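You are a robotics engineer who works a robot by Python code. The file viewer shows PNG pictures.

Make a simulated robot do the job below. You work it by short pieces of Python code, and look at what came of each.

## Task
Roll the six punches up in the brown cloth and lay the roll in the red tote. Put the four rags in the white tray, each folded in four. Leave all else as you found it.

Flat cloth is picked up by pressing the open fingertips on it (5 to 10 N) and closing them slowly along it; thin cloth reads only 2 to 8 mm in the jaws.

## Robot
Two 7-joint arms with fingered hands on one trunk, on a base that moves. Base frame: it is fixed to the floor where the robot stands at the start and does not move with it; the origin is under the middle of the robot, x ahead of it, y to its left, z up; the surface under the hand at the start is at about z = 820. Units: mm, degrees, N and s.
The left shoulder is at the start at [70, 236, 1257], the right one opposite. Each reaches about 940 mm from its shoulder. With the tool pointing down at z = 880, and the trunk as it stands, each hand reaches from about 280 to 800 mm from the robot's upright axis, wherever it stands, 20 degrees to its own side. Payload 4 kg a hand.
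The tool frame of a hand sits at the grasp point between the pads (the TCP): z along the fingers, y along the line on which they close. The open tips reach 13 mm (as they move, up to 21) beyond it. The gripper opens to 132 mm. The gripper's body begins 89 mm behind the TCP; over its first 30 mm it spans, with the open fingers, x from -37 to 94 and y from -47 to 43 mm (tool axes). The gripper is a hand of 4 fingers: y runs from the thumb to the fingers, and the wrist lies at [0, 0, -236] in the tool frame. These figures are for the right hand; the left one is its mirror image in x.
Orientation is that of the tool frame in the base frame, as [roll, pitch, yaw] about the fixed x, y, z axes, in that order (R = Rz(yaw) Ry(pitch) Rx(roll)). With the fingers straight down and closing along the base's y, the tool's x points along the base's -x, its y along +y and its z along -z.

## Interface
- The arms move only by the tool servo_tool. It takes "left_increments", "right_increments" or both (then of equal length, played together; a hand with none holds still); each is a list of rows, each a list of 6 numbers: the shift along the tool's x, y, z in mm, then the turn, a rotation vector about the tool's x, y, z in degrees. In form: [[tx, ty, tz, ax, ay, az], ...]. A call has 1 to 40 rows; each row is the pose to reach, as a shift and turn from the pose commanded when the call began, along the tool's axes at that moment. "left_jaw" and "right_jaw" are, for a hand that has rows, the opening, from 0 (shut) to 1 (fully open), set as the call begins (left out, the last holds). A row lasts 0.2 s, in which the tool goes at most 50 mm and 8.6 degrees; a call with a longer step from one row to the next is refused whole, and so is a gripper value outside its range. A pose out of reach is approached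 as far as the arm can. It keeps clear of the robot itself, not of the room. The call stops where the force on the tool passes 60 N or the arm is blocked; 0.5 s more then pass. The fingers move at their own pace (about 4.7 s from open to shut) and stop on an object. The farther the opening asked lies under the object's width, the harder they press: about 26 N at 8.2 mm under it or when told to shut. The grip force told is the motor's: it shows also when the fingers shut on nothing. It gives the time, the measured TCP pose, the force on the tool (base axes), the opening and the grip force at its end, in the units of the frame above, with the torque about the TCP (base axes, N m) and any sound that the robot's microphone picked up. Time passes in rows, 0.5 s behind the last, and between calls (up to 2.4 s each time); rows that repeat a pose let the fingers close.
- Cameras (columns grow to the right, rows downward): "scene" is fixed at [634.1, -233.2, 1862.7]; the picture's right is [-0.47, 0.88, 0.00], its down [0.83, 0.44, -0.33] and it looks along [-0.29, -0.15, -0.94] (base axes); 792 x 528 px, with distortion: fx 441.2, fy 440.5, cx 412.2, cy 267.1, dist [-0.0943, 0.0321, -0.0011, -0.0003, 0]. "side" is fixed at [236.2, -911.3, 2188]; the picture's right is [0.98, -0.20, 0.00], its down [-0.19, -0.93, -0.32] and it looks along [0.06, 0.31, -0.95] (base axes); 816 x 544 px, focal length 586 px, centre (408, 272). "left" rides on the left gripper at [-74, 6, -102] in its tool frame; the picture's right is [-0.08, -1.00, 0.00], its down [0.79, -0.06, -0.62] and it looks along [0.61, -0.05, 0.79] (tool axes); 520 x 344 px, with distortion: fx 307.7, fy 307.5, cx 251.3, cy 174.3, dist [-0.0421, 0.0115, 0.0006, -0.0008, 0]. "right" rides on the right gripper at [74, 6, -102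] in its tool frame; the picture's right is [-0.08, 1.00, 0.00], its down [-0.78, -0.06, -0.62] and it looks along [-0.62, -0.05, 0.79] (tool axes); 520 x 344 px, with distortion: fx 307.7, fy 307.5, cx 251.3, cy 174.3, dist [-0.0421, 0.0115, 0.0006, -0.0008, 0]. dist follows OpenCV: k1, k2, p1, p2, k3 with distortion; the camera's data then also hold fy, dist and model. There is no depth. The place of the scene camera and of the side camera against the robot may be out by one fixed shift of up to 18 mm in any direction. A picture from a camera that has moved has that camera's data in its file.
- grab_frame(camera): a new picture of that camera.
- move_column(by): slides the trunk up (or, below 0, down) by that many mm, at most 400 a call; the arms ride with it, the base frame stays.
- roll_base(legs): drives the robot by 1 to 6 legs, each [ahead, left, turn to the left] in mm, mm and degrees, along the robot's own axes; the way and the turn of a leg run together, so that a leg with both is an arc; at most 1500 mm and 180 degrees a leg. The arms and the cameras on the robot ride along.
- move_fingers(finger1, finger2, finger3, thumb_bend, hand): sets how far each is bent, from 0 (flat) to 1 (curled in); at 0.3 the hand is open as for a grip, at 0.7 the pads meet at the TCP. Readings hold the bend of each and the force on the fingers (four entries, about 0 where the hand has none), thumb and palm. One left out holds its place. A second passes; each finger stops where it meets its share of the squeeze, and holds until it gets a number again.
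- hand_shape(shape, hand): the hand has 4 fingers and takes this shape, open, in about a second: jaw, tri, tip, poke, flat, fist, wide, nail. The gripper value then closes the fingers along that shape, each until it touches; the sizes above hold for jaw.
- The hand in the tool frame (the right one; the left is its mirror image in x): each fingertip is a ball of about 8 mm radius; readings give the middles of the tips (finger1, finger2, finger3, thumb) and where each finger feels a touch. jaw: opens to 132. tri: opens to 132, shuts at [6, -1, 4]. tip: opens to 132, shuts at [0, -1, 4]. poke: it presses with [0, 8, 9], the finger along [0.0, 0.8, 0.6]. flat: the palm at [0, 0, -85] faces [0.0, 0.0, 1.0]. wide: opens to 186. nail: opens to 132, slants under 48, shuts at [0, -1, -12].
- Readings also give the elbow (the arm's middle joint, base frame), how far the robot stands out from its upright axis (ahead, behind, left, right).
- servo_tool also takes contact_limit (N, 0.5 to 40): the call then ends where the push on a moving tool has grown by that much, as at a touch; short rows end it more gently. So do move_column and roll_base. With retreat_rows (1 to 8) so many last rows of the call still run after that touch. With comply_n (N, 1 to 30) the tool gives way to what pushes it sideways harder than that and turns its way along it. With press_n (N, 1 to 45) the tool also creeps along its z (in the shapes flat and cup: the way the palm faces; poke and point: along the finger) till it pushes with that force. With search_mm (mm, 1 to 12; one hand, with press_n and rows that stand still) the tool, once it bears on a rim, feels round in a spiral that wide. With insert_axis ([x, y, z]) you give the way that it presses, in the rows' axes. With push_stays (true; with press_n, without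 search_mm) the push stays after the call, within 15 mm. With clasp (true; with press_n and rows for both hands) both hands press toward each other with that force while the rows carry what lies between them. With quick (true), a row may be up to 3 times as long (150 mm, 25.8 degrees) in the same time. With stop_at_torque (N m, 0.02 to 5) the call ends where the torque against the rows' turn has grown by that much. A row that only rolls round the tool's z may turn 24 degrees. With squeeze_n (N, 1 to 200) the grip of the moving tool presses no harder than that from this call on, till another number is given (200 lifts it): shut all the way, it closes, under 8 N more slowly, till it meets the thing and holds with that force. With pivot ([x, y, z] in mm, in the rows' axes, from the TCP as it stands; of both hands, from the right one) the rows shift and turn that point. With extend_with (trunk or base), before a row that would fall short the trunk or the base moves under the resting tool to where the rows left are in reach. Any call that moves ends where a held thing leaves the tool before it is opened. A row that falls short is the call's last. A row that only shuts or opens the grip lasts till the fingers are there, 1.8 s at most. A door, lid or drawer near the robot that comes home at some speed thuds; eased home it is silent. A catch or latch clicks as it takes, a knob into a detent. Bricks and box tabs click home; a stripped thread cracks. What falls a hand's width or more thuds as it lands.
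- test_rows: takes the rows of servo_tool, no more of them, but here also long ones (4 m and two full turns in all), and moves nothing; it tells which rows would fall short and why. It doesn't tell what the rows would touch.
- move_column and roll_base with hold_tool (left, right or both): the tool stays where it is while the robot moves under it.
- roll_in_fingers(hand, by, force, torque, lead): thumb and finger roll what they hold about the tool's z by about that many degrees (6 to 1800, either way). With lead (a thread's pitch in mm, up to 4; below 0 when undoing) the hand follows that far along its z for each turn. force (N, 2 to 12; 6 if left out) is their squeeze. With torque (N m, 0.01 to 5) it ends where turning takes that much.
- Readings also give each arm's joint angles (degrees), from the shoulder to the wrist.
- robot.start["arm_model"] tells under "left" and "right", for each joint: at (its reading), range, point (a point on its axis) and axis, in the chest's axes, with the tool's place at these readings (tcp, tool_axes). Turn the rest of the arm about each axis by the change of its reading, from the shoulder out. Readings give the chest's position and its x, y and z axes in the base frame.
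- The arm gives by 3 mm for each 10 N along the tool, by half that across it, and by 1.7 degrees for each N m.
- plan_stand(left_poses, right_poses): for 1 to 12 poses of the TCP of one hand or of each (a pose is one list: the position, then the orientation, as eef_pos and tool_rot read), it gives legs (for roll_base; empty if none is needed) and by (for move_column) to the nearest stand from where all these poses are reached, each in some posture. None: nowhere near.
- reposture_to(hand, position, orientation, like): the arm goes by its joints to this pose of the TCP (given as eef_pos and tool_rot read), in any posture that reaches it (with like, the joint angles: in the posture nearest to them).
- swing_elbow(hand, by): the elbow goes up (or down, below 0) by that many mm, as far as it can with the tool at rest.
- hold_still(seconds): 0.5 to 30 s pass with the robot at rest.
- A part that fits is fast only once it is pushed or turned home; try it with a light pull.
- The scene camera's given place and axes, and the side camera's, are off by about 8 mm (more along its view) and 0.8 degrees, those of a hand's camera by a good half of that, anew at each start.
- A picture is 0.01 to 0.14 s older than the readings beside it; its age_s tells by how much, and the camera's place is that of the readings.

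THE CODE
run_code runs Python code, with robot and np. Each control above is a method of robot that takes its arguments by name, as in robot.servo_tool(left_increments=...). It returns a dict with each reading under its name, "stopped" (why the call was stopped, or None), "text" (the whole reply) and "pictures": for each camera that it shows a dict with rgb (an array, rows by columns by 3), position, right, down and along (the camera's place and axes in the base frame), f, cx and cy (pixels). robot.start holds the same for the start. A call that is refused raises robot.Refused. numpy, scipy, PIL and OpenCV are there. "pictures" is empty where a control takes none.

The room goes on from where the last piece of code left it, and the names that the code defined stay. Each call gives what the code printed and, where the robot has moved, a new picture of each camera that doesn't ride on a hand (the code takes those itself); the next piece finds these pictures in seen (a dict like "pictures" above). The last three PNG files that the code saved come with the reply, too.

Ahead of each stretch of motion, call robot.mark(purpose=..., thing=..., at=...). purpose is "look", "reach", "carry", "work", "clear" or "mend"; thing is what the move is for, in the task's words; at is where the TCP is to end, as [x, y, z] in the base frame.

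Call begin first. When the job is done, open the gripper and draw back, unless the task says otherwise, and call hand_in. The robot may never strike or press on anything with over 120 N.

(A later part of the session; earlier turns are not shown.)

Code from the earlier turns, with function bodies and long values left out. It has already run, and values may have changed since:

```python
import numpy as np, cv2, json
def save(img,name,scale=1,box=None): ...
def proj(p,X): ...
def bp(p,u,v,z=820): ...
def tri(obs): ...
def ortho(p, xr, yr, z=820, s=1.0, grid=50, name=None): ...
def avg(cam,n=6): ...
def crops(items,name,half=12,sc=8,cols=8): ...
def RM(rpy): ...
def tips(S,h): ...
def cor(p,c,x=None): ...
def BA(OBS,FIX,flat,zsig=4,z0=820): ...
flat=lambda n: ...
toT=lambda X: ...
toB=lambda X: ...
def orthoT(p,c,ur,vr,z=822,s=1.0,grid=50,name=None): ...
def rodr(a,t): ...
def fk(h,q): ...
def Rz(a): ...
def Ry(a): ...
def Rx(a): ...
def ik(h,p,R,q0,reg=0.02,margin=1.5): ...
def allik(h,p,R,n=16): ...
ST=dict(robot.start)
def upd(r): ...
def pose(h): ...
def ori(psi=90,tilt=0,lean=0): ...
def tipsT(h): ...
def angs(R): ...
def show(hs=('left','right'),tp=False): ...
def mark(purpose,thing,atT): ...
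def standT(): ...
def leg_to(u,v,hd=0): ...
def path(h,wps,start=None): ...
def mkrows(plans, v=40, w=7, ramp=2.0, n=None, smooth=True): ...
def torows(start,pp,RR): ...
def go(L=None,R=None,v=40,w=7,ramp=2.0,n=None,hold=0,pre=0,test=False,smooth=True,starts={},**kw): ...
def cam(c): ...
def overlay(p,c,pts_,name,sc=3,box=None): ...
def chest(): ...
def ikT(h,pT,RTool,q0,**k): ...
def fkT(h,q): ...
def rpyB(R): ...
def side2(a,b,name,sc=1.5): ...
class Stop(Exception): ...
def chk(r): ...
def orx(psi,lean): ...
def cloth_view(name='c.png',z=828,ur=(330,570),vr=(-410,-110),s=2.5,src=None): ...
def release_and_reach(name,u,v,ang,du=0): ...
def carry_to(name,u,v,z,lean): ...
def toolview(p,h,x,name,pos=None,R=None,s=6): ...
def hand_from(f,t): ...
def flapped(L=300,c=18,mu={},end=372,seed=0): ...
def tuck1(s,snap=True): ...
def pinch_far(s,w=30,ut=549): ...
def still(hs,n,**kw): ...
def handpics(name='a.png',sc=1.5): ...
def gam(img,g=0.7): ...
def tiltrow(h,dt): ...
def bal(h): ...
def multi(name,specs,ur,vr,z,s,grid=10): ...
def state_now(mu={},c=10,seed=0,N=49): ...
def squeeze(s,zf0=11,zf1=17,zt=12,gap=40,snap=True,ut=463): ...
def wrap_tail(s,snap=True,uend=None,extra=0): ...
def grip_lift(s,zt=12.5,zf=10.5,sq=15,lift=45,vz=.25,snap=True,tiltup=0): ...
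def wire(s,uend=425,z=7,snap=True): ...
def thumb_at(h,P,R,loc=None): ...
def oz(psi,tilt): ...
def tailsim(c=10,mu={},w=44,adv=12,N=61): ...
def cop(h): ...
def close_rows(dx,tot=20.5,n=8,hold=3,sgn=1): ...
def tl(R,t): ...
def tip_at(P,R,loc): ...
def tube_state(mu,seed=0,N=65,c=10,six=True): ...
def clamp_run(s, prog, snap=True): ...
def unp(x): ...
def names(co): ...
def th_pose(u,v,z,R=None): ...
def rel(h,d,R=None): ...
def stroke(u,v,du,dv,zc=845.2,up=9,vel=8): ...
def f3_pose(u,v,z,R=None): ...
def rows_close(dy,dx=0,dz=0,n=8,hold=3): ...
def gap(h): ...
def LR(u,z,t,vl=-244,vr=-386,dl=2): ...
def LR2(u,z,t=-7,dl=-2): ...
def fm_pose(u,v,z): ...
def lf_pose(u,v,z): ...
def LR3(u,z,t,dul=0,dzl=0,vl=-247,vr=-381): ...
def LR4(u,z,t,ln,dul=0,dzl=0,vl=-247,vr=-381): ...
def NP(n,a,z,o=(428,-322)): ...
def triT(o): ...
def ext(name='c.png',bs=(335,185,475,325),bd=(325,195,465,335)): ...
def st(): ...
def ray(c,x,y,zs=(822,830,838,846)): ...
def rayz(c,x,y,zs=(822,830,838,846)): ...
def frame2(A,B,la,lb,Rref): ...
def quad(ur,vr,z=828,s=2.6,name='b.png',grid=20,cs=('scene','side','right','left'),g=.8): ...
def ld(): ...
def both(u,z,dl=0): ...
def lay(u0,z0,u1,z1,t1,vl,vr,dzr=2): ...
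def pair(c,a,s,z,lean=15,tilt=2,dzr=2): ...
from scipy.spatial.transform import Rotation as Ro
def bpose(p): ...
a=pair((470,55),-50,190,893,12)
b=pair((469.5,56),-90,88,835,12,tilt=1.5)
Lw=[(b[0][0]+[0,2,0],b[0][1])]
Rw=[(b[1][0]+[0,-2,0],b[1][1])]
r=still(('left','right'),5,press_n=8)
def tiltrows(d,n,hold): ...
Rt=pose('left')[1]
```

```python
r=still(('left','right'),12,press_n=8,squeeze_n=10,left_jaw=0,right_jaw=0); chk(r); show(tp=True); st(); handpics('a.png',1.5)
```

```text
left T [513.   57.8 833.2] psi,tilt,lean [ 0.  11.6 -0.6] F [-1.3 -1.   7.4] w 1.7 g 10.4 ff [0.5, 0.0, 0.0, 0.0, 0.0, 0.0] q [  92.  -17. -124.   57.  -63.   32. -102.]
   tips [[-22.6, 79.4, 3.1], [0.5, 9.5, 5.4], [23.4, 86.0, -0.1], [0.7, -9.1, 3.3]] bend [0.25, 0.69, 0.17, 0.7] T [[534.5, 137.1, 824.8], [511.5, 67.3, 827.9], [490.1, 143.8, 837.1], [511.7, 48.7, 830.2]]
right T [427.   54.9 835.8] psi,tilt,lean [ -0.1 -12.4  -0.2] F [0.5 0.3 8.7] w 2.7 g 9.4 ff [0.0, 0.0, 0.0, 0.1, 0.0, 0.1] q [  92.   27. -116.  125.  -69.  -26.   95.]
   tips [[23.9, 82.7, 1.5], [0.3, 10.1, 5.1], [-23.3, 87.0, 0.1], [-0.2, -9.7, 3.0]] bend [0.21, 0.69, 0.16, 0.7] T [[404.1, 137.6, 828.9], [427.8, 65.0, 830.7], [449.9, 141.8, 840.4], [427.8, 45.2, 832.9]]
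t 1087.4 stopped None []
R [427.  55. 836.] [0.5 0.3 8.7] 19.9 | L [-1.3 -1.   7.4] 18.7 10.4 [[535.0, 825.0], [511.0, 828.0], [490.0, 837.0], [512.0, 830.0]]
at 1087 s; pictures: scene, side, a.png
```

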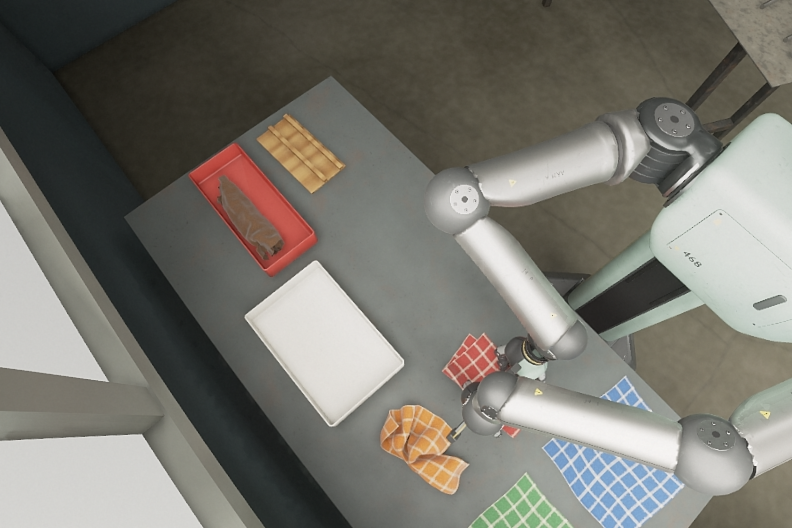

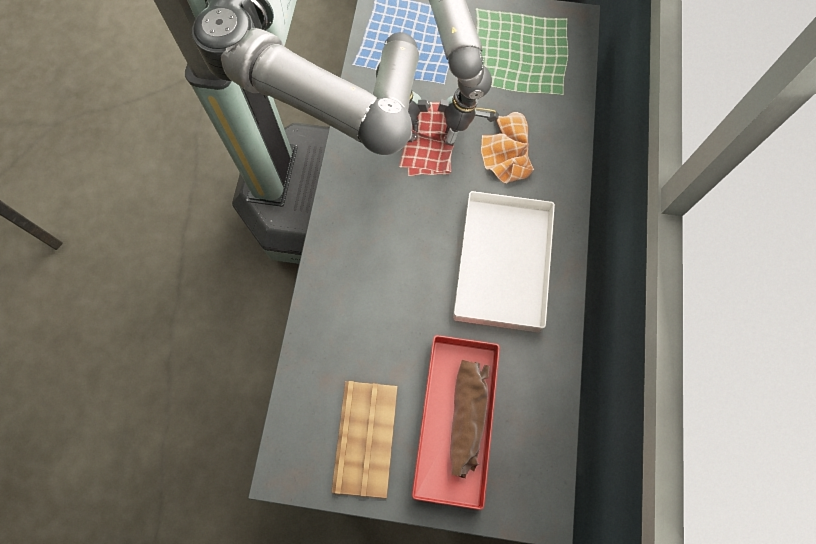

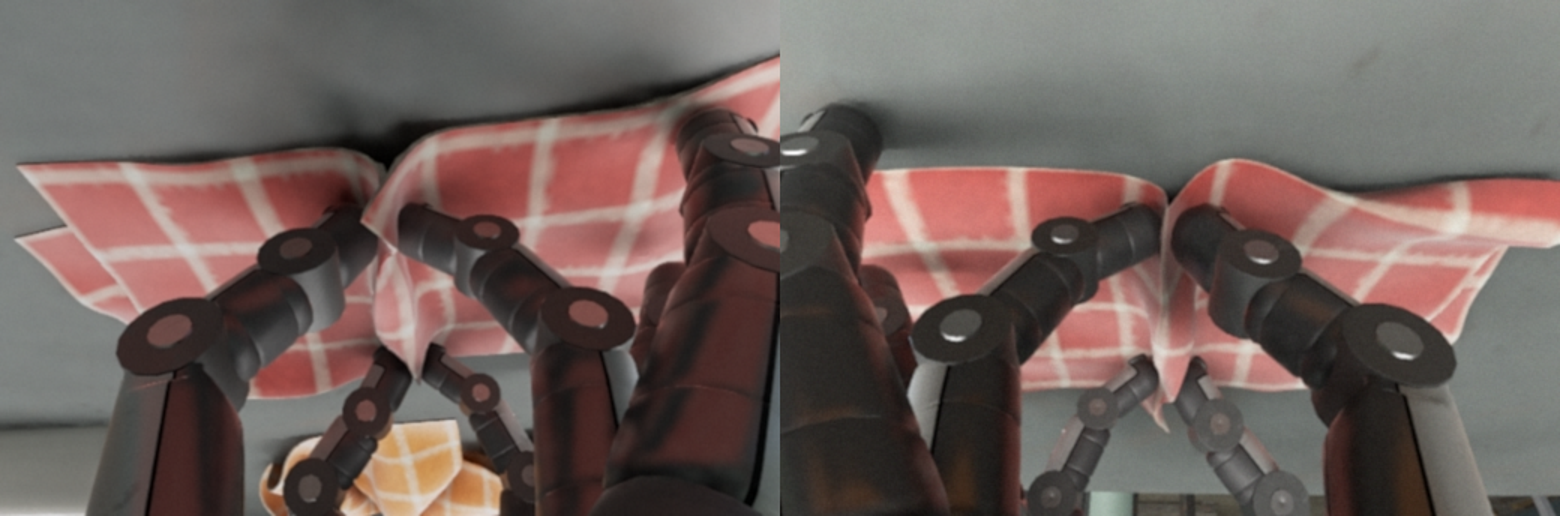

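```python
mark('work','red rag: second fold',[470,12,975])
a=pair((470,56),-90,87,880,12,0); b=pair((472,56),-88,88,935,12,0)
r=go(L=[(a[0][0]+[0,2,0],a[0][1]),b[0]],R=[(a[1][0]+[0,-2,0],a[1][1]),b[1]],v=16,squeeze_n=12,left_jaw=0,right_jaw=0); chk(r); show(); st(); handpics('a.png',1.5); ext('c.png',bs=(400,270,600,470),bd=(330,30,530,230))
```

```text
left T [516.1  58.5 931.7] psi,tilt,lean [ 2.  11.9 -0.3] F [-1.1 -0.1  0.4] w 2.0 g 12.0 ff [0.0, 0.0, 0.0, 0.0, 0.0, 0.0] q [ 103.  -14. -118.   63.  -70.   37. -100.]
right T [428.   54.6 934.4] psi,tilt,lean [  1.5 -12.   -0.2] F [0.7 0.5 1.3] w 3.1 g 12.0 ff [0.0, 0.0, 0.0, 0.0, 0.1, 0.0] q [ 110.   27. -115.  133.  -70.  -10.  101.]
t 1090.2 stopped None []
R [428.  55. 934.] [0.7 0.5 1.3] 19.9 | L [-1.1 -0.1  0.4] 18.7 12.0 [[535.0, 923.0], [514.0, 927.0], [490.0, 936.0], [515.0, 929.0]]
at 1090 s; pictures: scene, side, a.png, c.png
```

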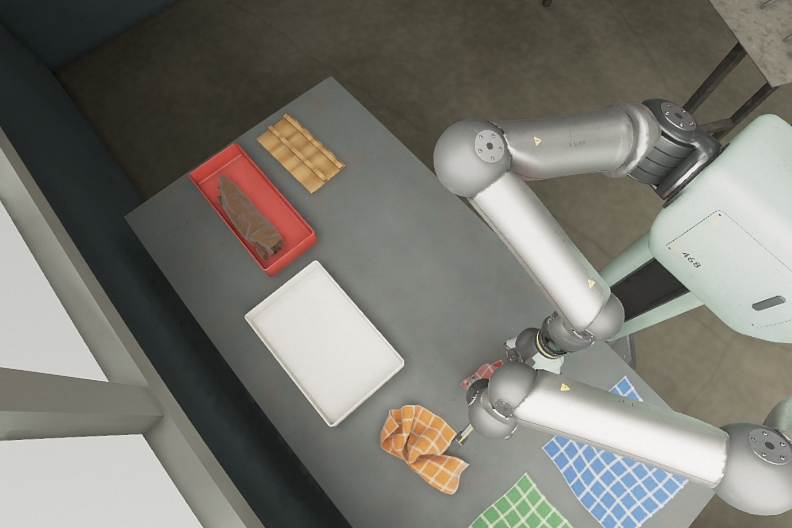

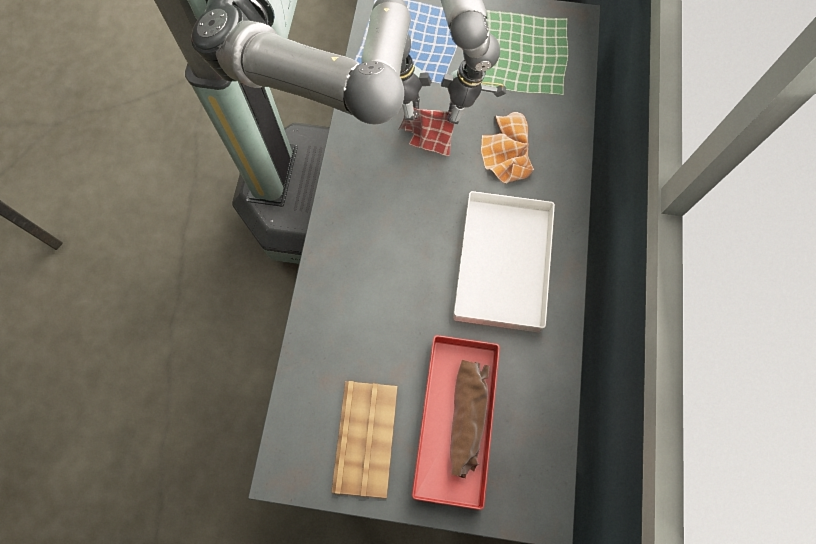

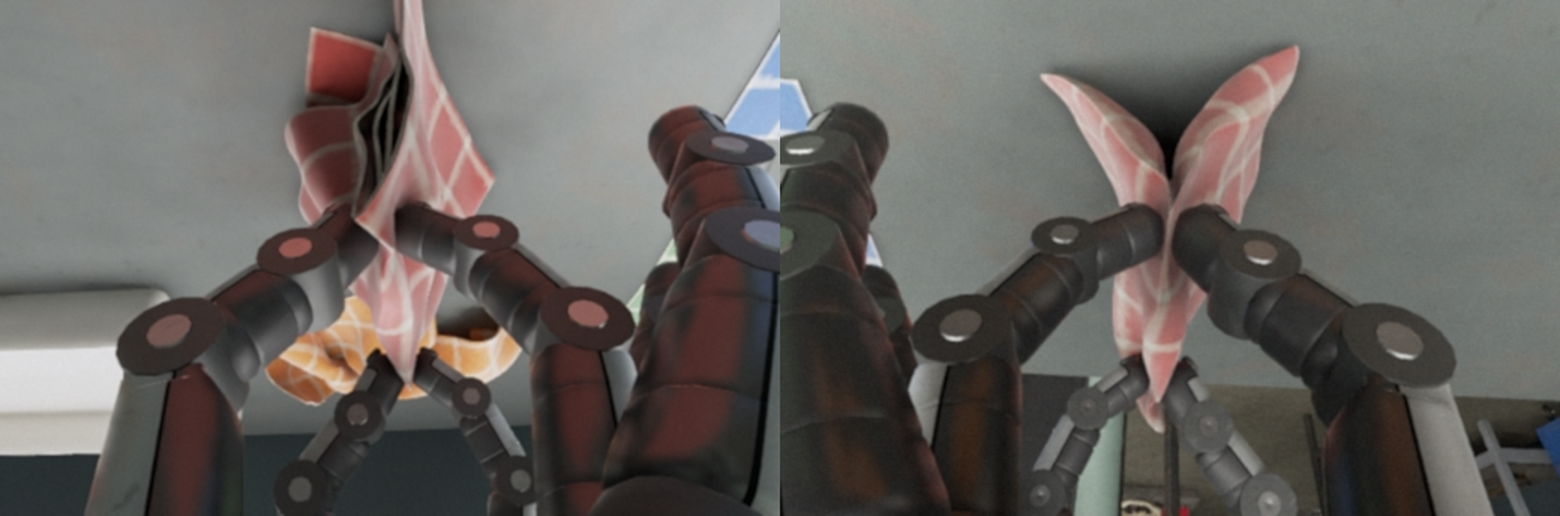

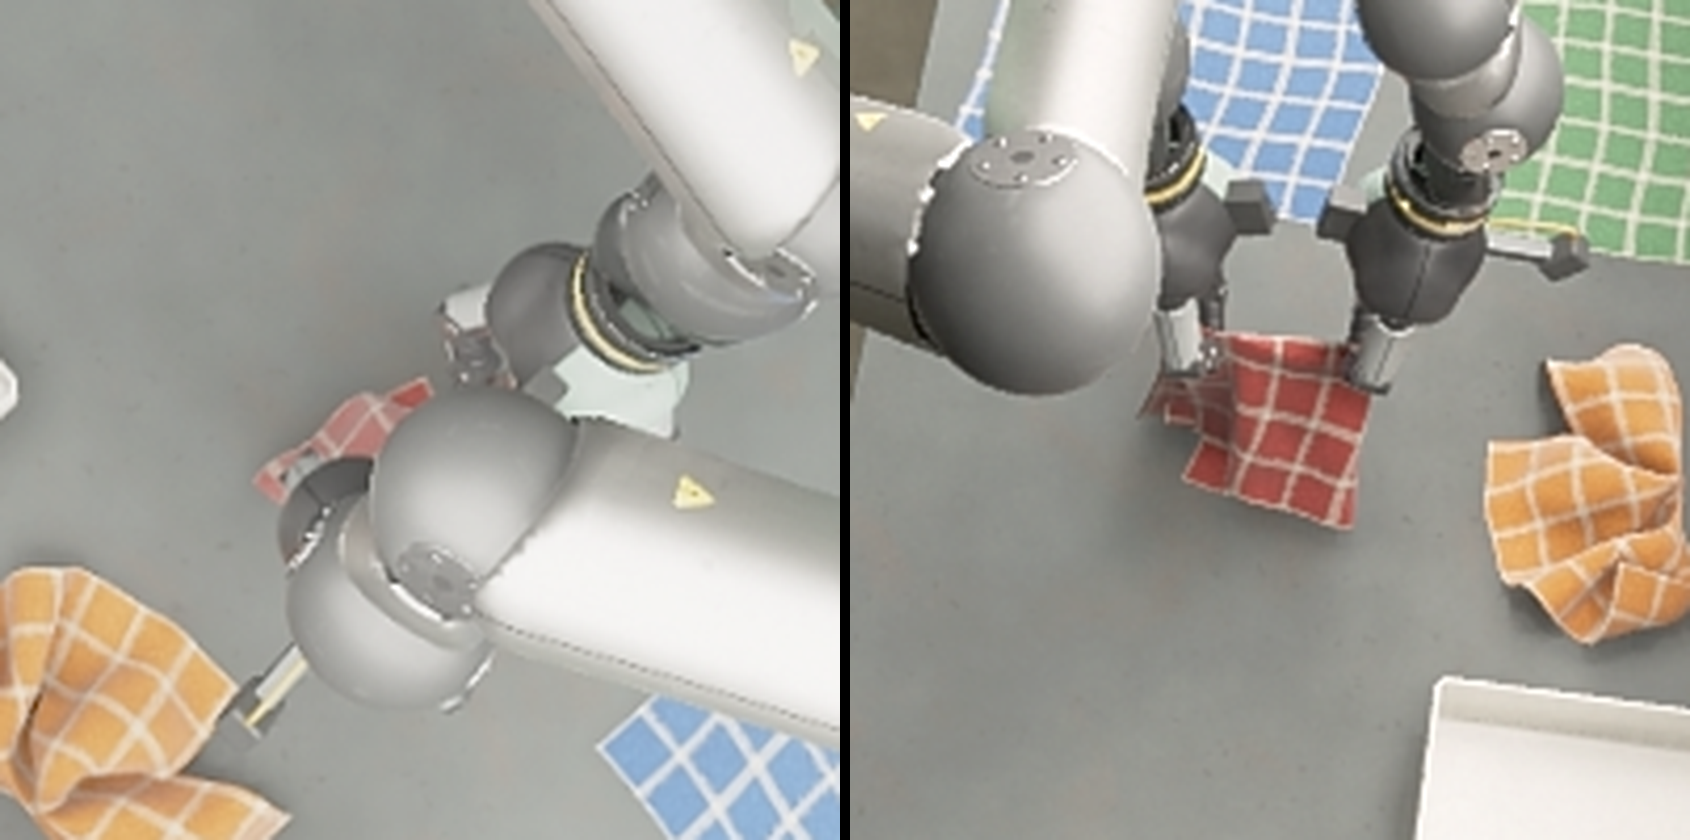

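```python
P=[pair((476,70),-75,88,985,12,0),pair((490,125),-38,88,1015,12,0),pair((500,175),0,88,1025,12,0)]
Lw=[p[0] for p in P]; Rw=[p[1] for p in P]
r=go(L=Lw,R=Rw,v=30,w=7,test=True)
if 'every row' in r['text']:
    mark('carry','red rag to the white tray',[725,-379,845])
    r=go(L=Lw,R=Rw,v=30,w=7); chk(r); st()
    upd(robot.roll_base(legs=[leg_to(13,-335,0)])); show(); print(standT()); handpics('a.png',1.5); quad((440,830),(-460,-70),z=870,s=2)
```

```text
15 rows: every row is in reach
left fingertips at the last pose, as now bent (base frame): [[478.0, 84.0, 1016.0], [535.0, 39.0, 1020.0], [455.0, 45.0, 1030.0], [552.0, 33.0, 1022.0]]
right fingertips at the last pose, as now bent (base frame): [[434.0, -40.0, 1018.0], [505.0, -41.0, 1022.0], [440.0, 5.0, 1031.0], [523.0, -48.0, 1023.0]]
R [ 499.  132. 1026.] [-0.2  2.4  1.3] 19.9 | L [ 0.1 -2.4  0.4] 17.4 12.2 [[422.0, 1016.0], [491.0, 1020.0], [413.0, 1030.0], [508.0, 1022.0]]
left T [ 501.8 -281.1 1024.3] psi,tilt,lean [ 89.9   0.  -12.2] F [-0.2 -2.4  0.7] w 2.0 g 12.0 ff [0.1, 0.0, 0.1, 0.0, 0.0, 0.0] q [ 109.   29. -101.  110.  -70.   17.   -7.]
right T [ 500.1 -369.2 1026.4] psi,tilt,lean [89.7  0.3 12.1] F [-0.1  2.8  1.5] w 3.1 g 11.7 ff [0.0, 0.0, 0.0, 0.0, 0.0, 0.0] q [ 118.   26. -112.  110.  -59.   21.   -2.]
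t 1097.8 stopped None []
(np.float64(14.93648881607158), np.float64(-330.7969034042601), np.float64(-0.09999999999999787))
at 1098 s; pictures: scene, side, a.png, b.png
```

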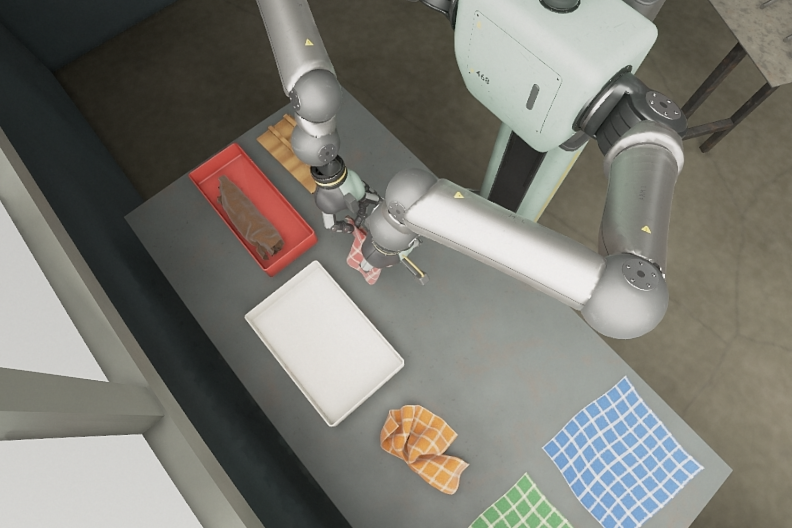

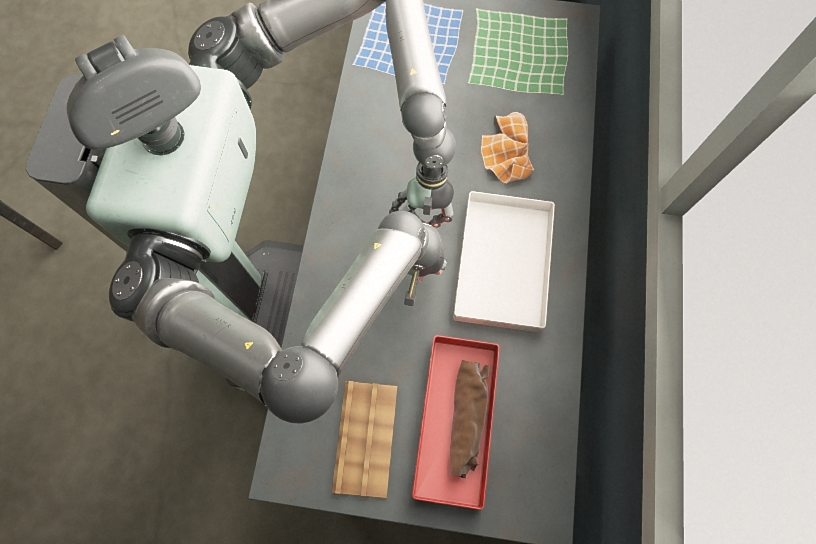

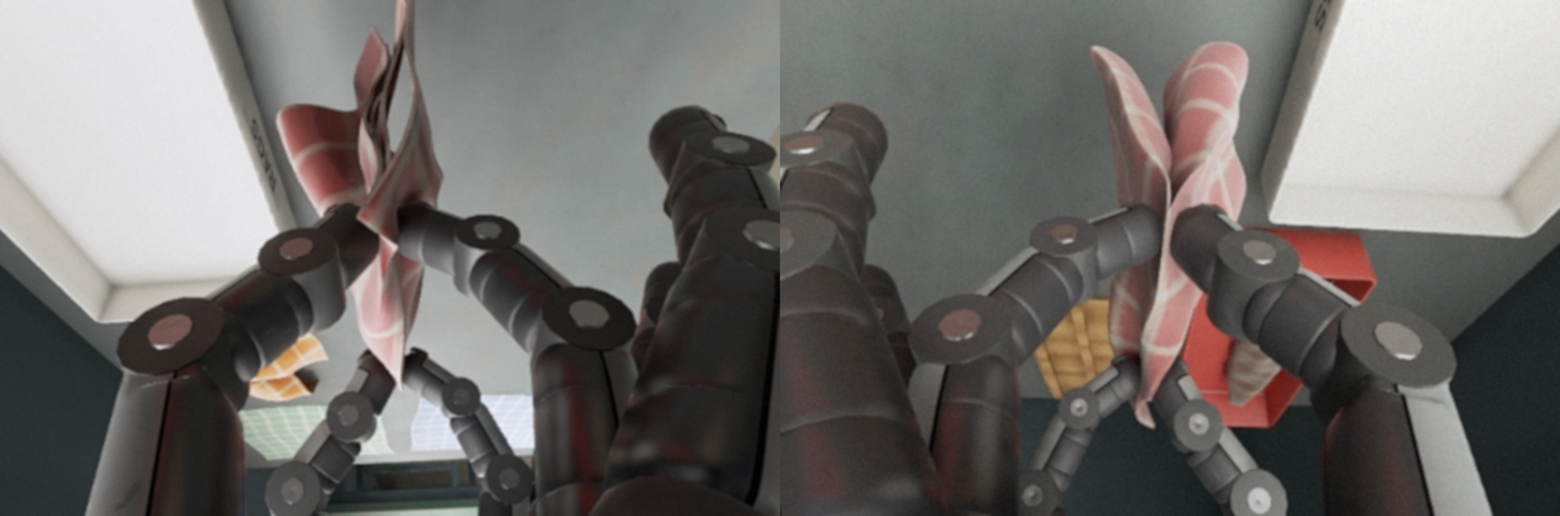

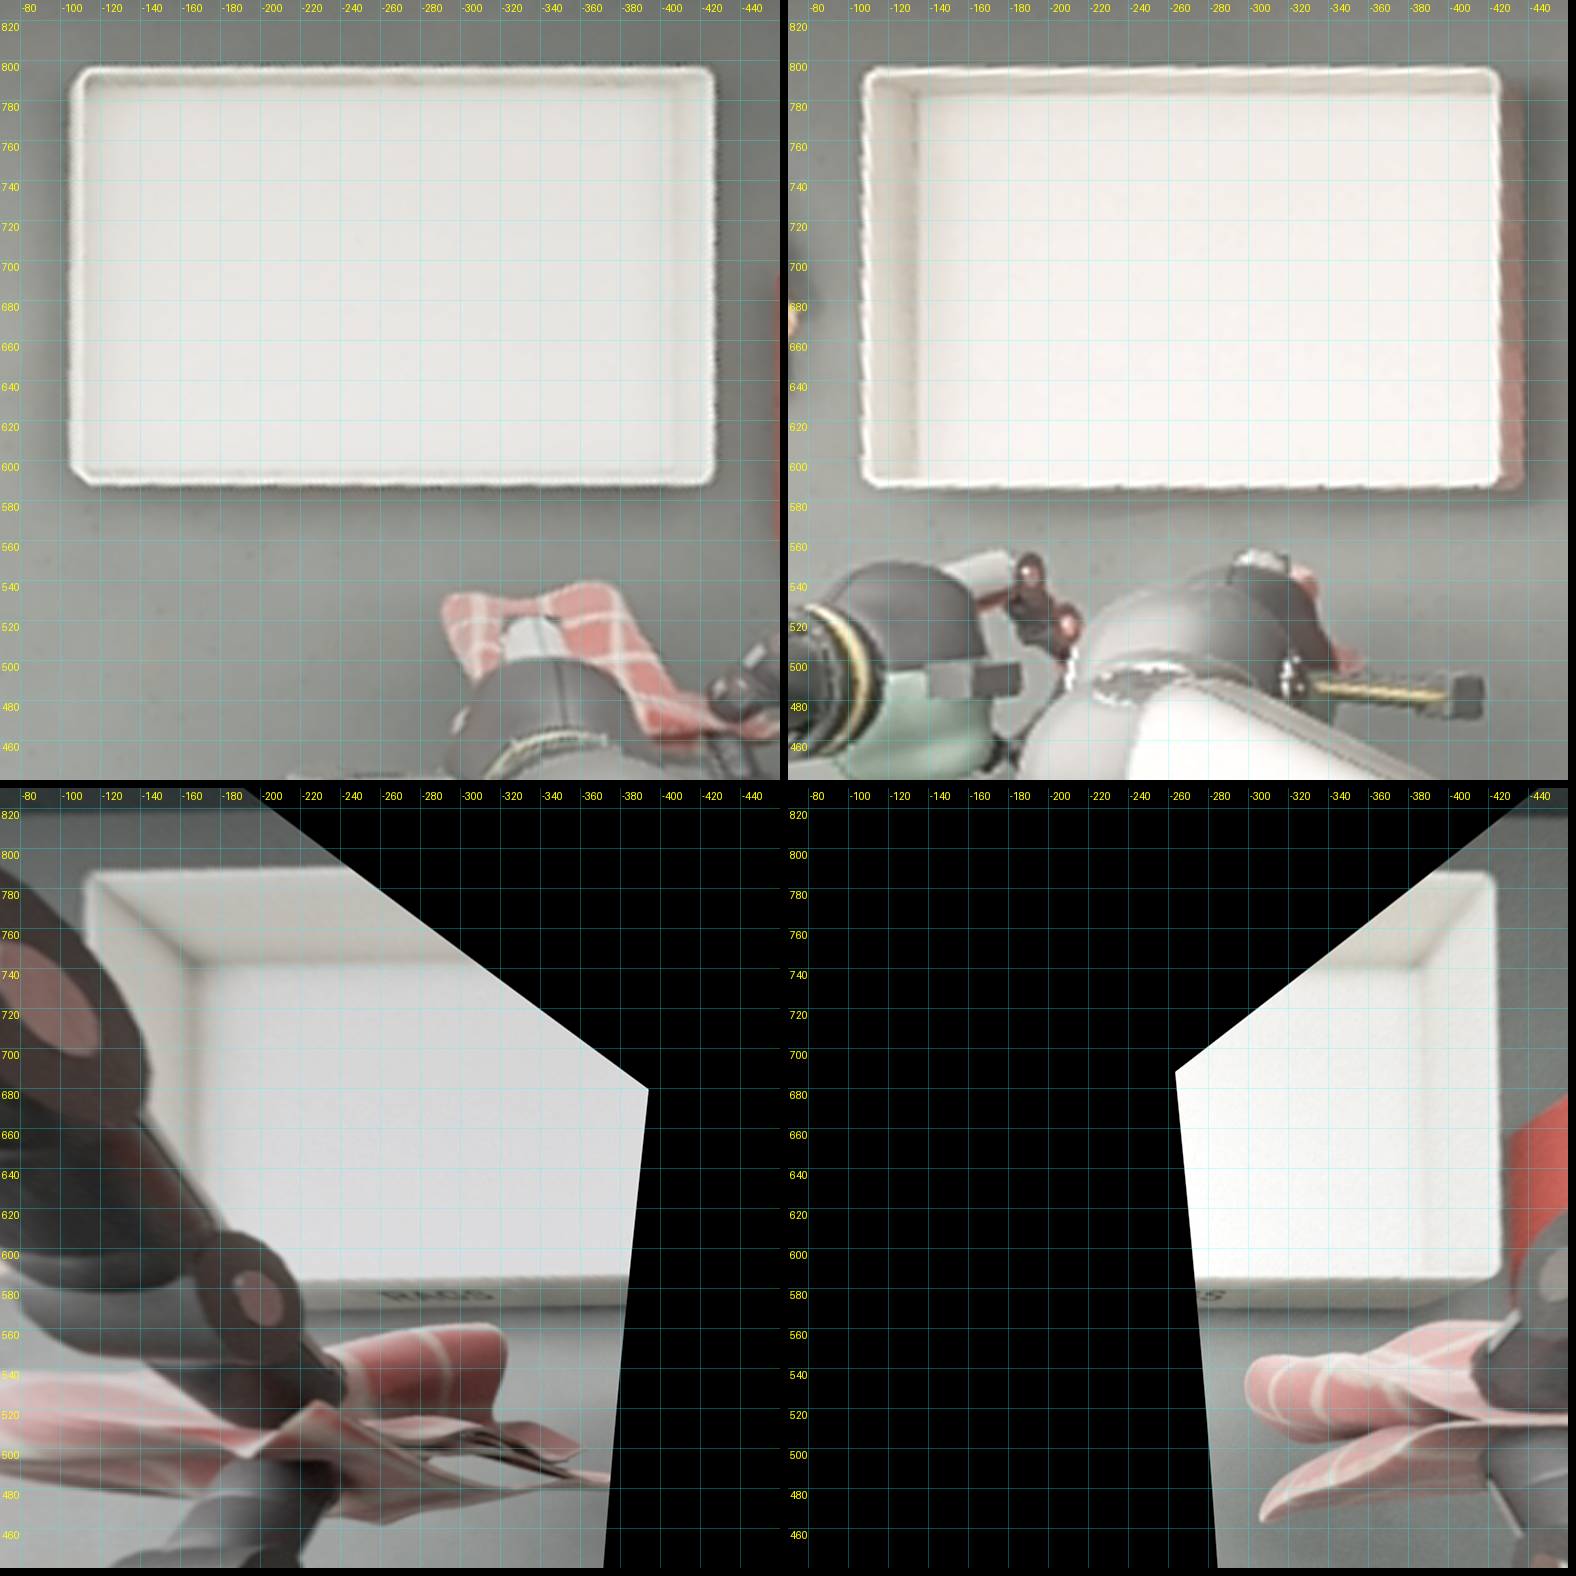

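```python
upd(robot.move_column(by=-55)); show(); print(ST['chest_position'] if 'chest_position' in ST else [k for k in ST if 'chest' in k])
def traypath(vc,s,zend,uend=738,t=4,ln=12):
    pts=[(560,985,0),(612,972,0),(655,935,0),(692,892,1),(716,862,2),(uend,zend,t)]
    P=[pair((u,vc),0,s,z,ln,tt) for u,z,tt in pts]
    return [p[0] for p in P],[p[1] for p in P]
Lw,Rw=traypath(-330,85,846)
r=go(L=Lw,R=Rw,v=18,test=True)
```

```text
left T [ 501.  -282.3  970.1] psi,tilt,lean [ 89.9   0.  -12.2] F [-0.3 -1.9  0.5] w 2.0 g 12.1 ff [0.0, 0.0, 0.0, 0.1, 0.1, 0.0] q [ 109.   29. -101.  110.  -70.   17.   -7.]
right T [ 499.6 -370.   971.5] psi,tilt,lean [89.7  0.3 12.1] F [0.1 2.2 1.5] w 3.1 g 12.2 ff [0.1, 0.1, 0.1, 0.1, 0.1, 0.1] q [ 118.   26. -112.  110.  -60.   21.   -2.]
t 1099.3 stopped None []
['chest position', 'chest axes']
19 rows: left hand would fall short: row 18, 19 (row 18: joint 3 at its end (1 is at the shoulder); short by 8.0 mm and 1.0 degrees; another posture of the arm reaches the last pose; with extend_with the robot looks for a place from which the rows are in reach)
right hand would fall short: row 18, 19 (row 18: joint 3 at its end (1 is at the shoulder); short by 8.0 mm and 1.0 degrees; another posture of the arm reaches the last pose; with extend_with the robot looks for a place from which the rows are in reach)
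left fingertips at the last pose, as now bent (base frame): [[531.0, -474.0, 842.0], [588.0, -520.0, 841.0], [508.0, -513.0, 856.0], [604.0, -525.0, 842.0]]
right fingertips at the last pose, a
at 1100 s; pictures: scene, side
```

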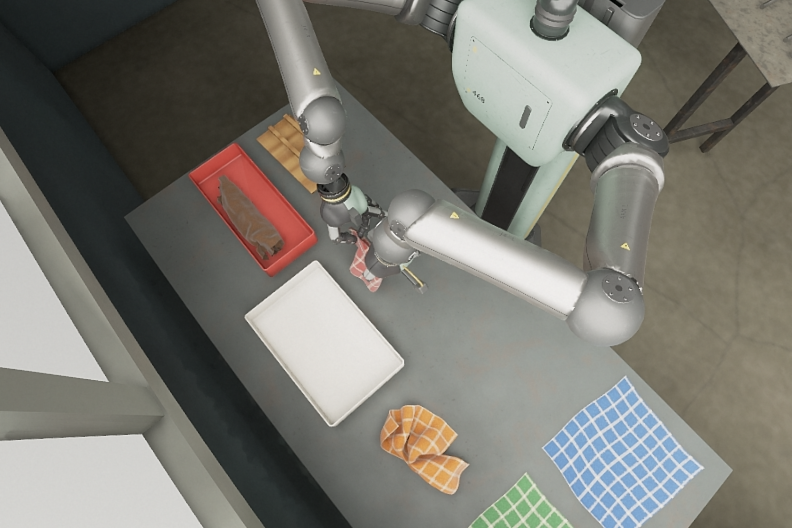

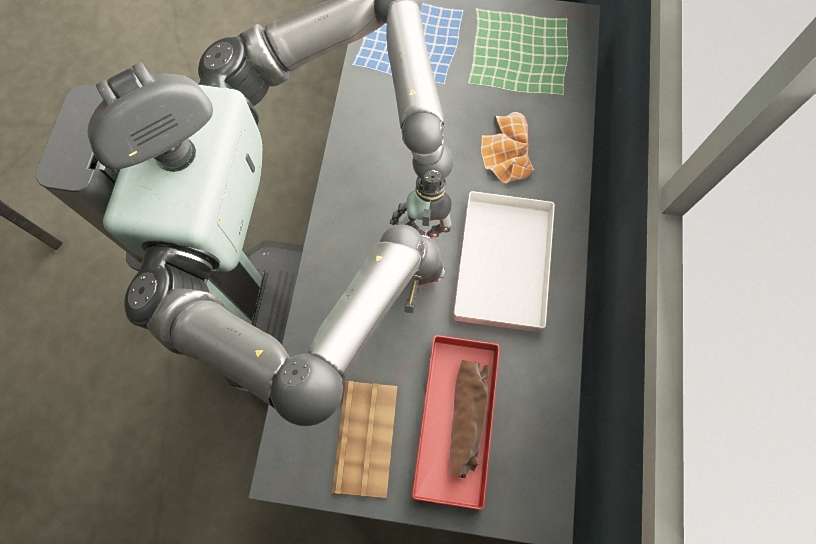

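```python
def traypath(vc,s,zend,uend=735,t=0,ln=12):
    pts=[(560,978,0),(612,970,0),(655,937,0),(692,895,0),(716,867,0),(uend,zend,t)]
    P=[pair((u,vc),0,s,z,ln,tt) for u,z,tt in pts]
    return [p[0] for p in P],[p[1] for p in P]
Lw,Rw=traypath(-330,85,852)
r=go(L=Lw,R=Rw,v=18,test=True)
if 'every row' in r['text']:
    r=go(L=Lw,R=Rw,v=18,hold=1); chk(r); show(tp=True); st(); handpics('a.png',1.5); quad((570,810),(-450,-220),z=828,s=3)
```

```text
18 rows: every row is in reach
left fingertips at the last pose, as now bent (base frame): [[528.0, -474.0, 843.0], [585.0, -519.0, 847.0], [504.0, -513.0, 856.0], [601.0, -524.0, 849.0]]
right fingertips at the last pose, as now bent (base frame): [[486.0, -595.0, 845.0], [557.0, -596.0, 849.0], [492.0, -550.0, 858.0], [574.0, -603.0, 851.0]]
left T [ 737.9 -288.9  851.2] psi,tilt,lean [ 89.7   0.1 -12. ] F [-0.5 -2.3  0.5] w 2.0 g 12.0 ff [0.0, 0.0, 0.0, 0.0, 0.0, 0.0] q [  92.  -10. -138.   22.  -55.   53.  -40.]
   tips [[-22.5, 78.3, 4.2], [0.5, 9.5, 5.4], [23.2, 86.8, 0.2], [0.7, -7.7, 3.1]] bend [0.27, 0.7, 0.16, 0.71] T [[659.7, -267.4, 842.4], [728.4, -290.5, 846.0], [651.0, -311.2, 855.8], [745.6, -290.3, 848.3]]
right T [ 736.8 -371.4  853.5] psi,tilt,lean [89.9 -0.  12.1] F [-0.1  2.4  1.6] w 3.1 g 12.1 ff [0.1, 0.0, 0.0, 0.1, 0.0, 0.0] q [  95.   -7. -139.   30.  -50.   52.  -33.]
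   tips [[22.6, 77.6, 4.1], [0.3, 10.1, 5.1], [-23.3, 87.0, 0.1], [-0.2, -9.7, 3.0]] bend [0.27, 0.69, 0.16, 0.7] T [[659.1, -392.5, 844.8], [726.7, -370.6, 848.5], [649.8, -348.4, 858.3], [746.5, -370.6, 850.6]]
t 1103.9 stopped None []
R [ 737. -371.  854.] [-0.1  2.4  1.6] 19.9 | L [-0.5 -2.3  0.5] 17.4 12.0 [[660.0, 842.0], [728.0, 846.0], [651.0, 856.0], [746.0, 848.0]]
at 1104 s; pictures: scene, side, a.png, b.png
```

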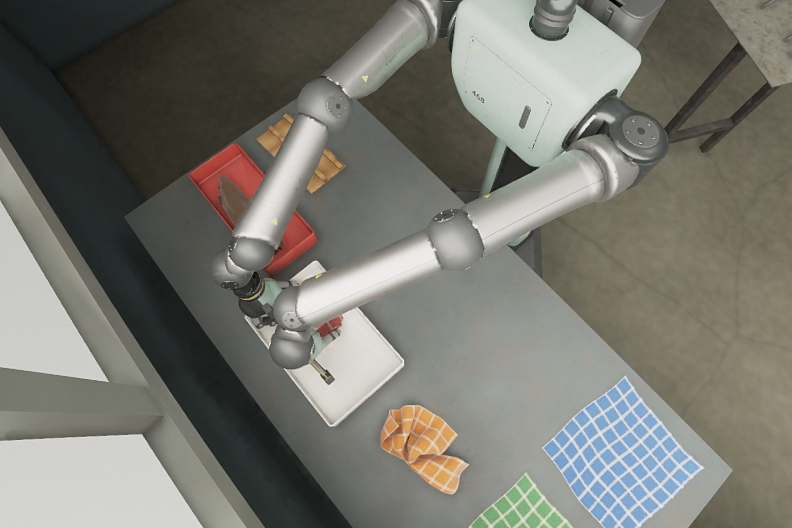

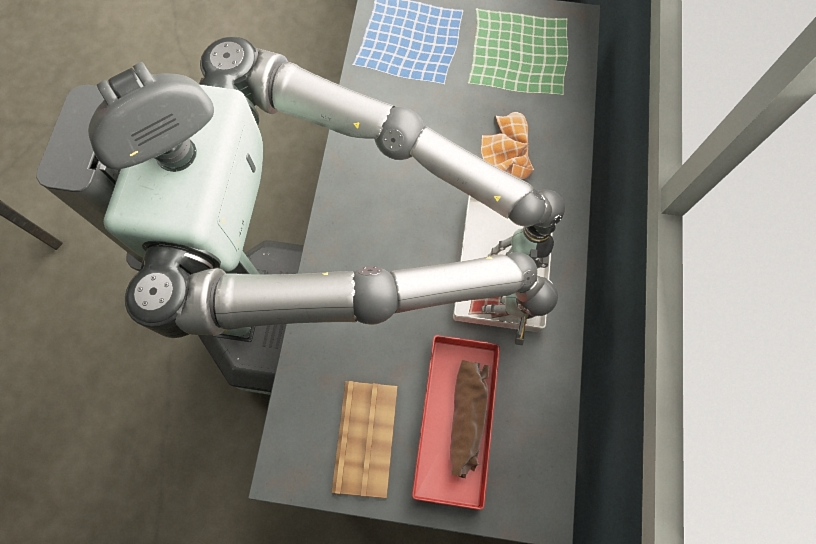

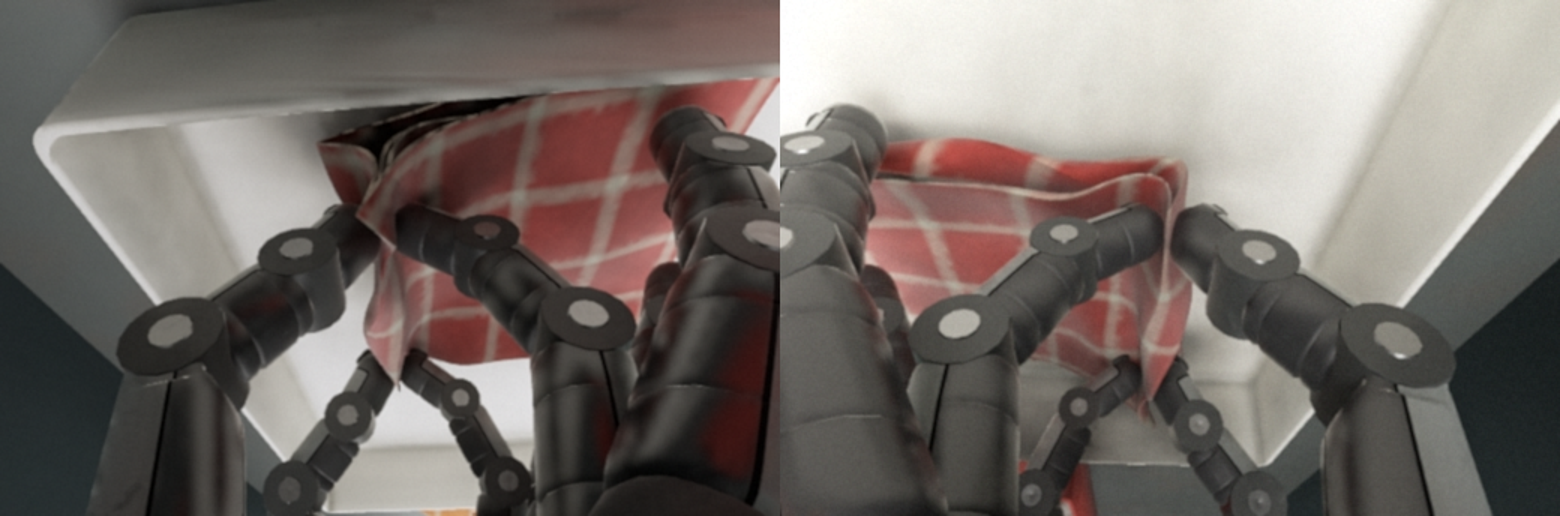

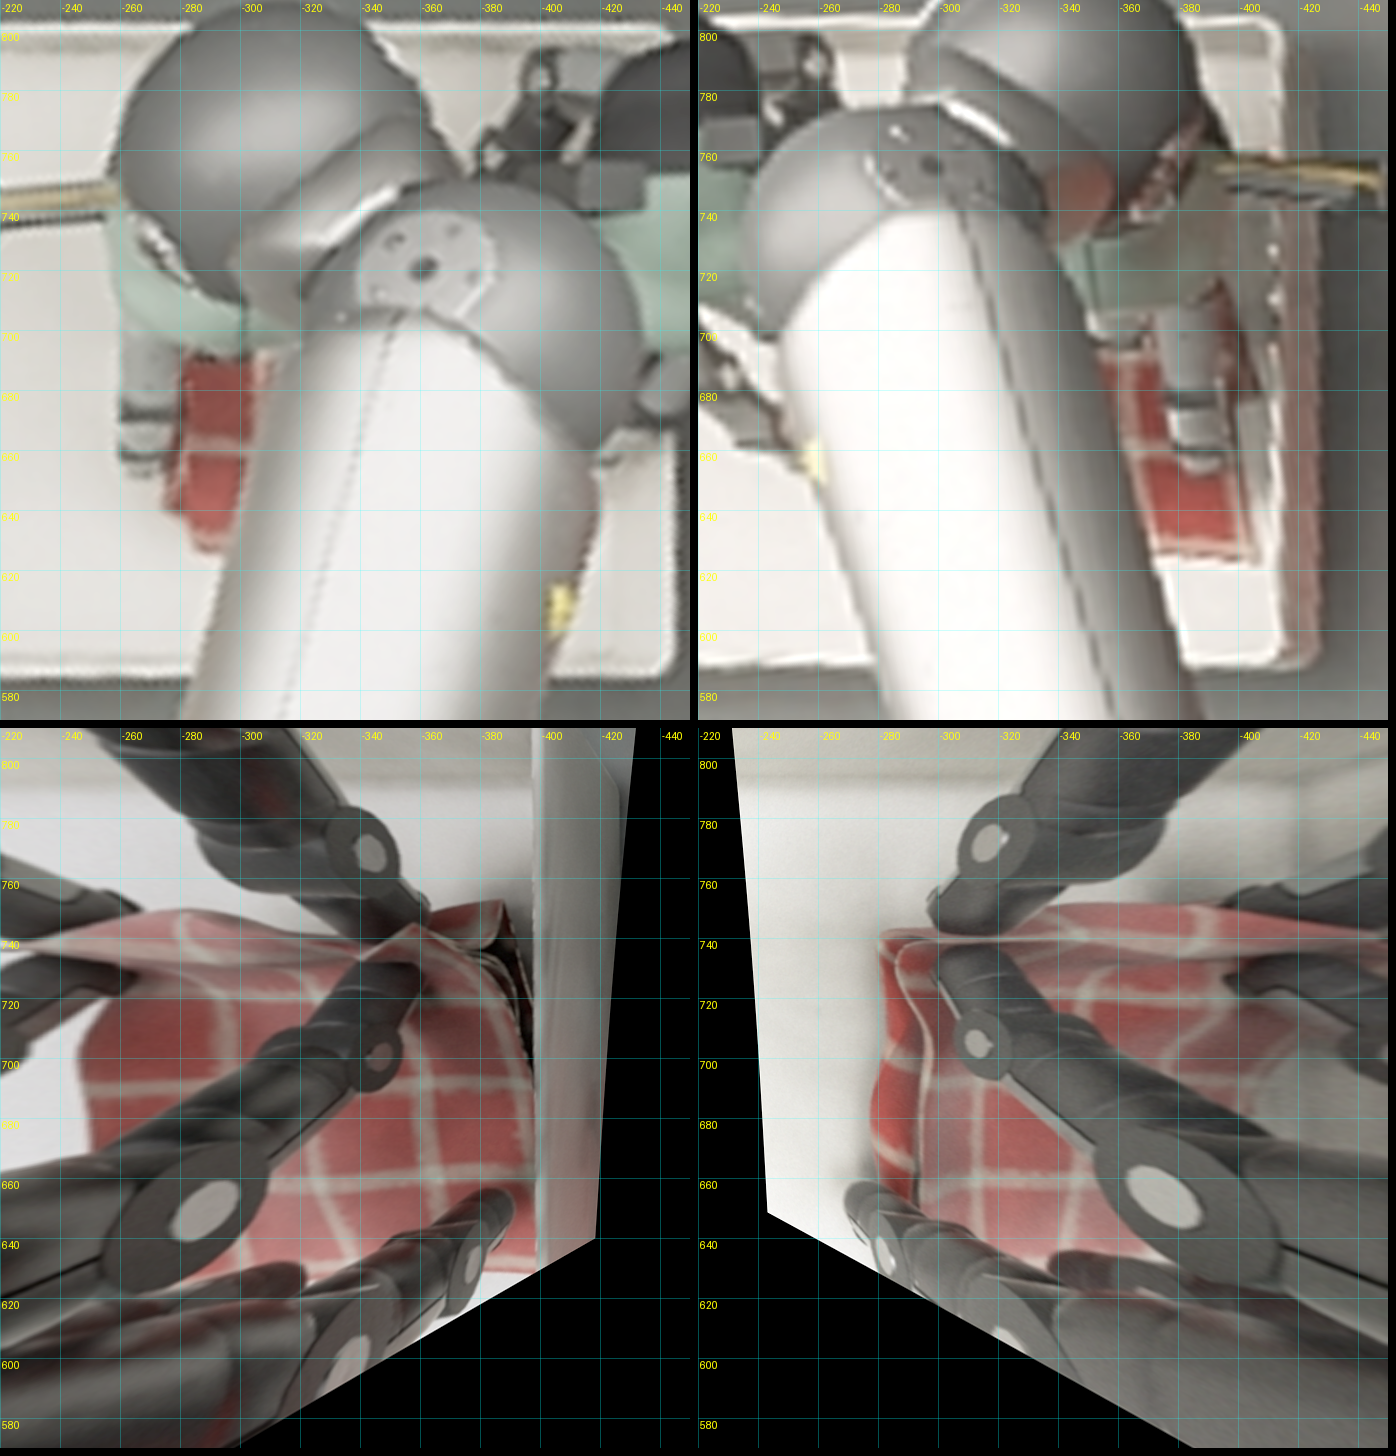

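```python
mark('clear','red rag: let go in the tray',[560,-400,990])
P=[pair((741,-330),0,85,853,12,-2),pair((747,-330),0,85,858,12,-4)]
r=go(L=[p[0] for p in P],R=[p[1] for p in P],n=4,hold=1,left_jaw=0.1,right_jaw=0.1); chk(r); show(); pa,pl=handpics('c.png',1.5)
P=[pair((750,-330),0,88,880,12,-6),pair((725,-330),0,110,930,10,-4),pair((600,-330),0,190,975,4,0)]
r=go(L=[p[0] for p in P],R=[p[1] for p in P],v=25); chk(r); show(); handpics('a.png',1.5); quad((570,810),(-450,-220),z=828,s=3)
```

```text
left T [ 744.8 -287.8  857.8] psi,tilt,lean [ 90.4  -4.  -12. ] F [0.2 0.2 0.3] w 13.6 g 0.0 ff [0.1, 0.1, 0.0, 0.1, 0.0, 0.0] q [  93.   -5. -124.   29.  -61.   38.  -45.]
right T [ 746.2 -373.9  860.5] psi,tilt,lean [90.3 -3.8 11.9] F [-0.2 -0.2  1.5] w 8.8 g 0.4 ff [0.1, 0.0, 0.0, 0.0, 0.1, 0.1] q [  97.   -4. -133.   36.  -51.   43.  -34.]
t 1106.2 stopped None []
left T [ 599.5 -234.7  975.3] psi,tilt,lean [89.7 -0.1 -4.2] F [-0.1 -0.   0.5] w 13.6 g 0.1 ff [0.1, 0.1, 0.1, 0.1, 0.0, 0.0] q [ 116.   20. -115.   87.  -71.   26.  -23.]
right T [ 599.1 -425.2  975.8] psi,tilt,lean [89.9 -0.1  4. ] F [-0.3  0.4  1.6] w 13.9 g 0.2 ff [0.0, 0.0, 0.1, 0.0, 0.0, 0.1] q [ 119.   18. -121.   88.  -66.   29.  -21.]
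t 1109.8 stopped None []
at 1110 s; pictures: scene, side, c.png, a.png, b.png
```

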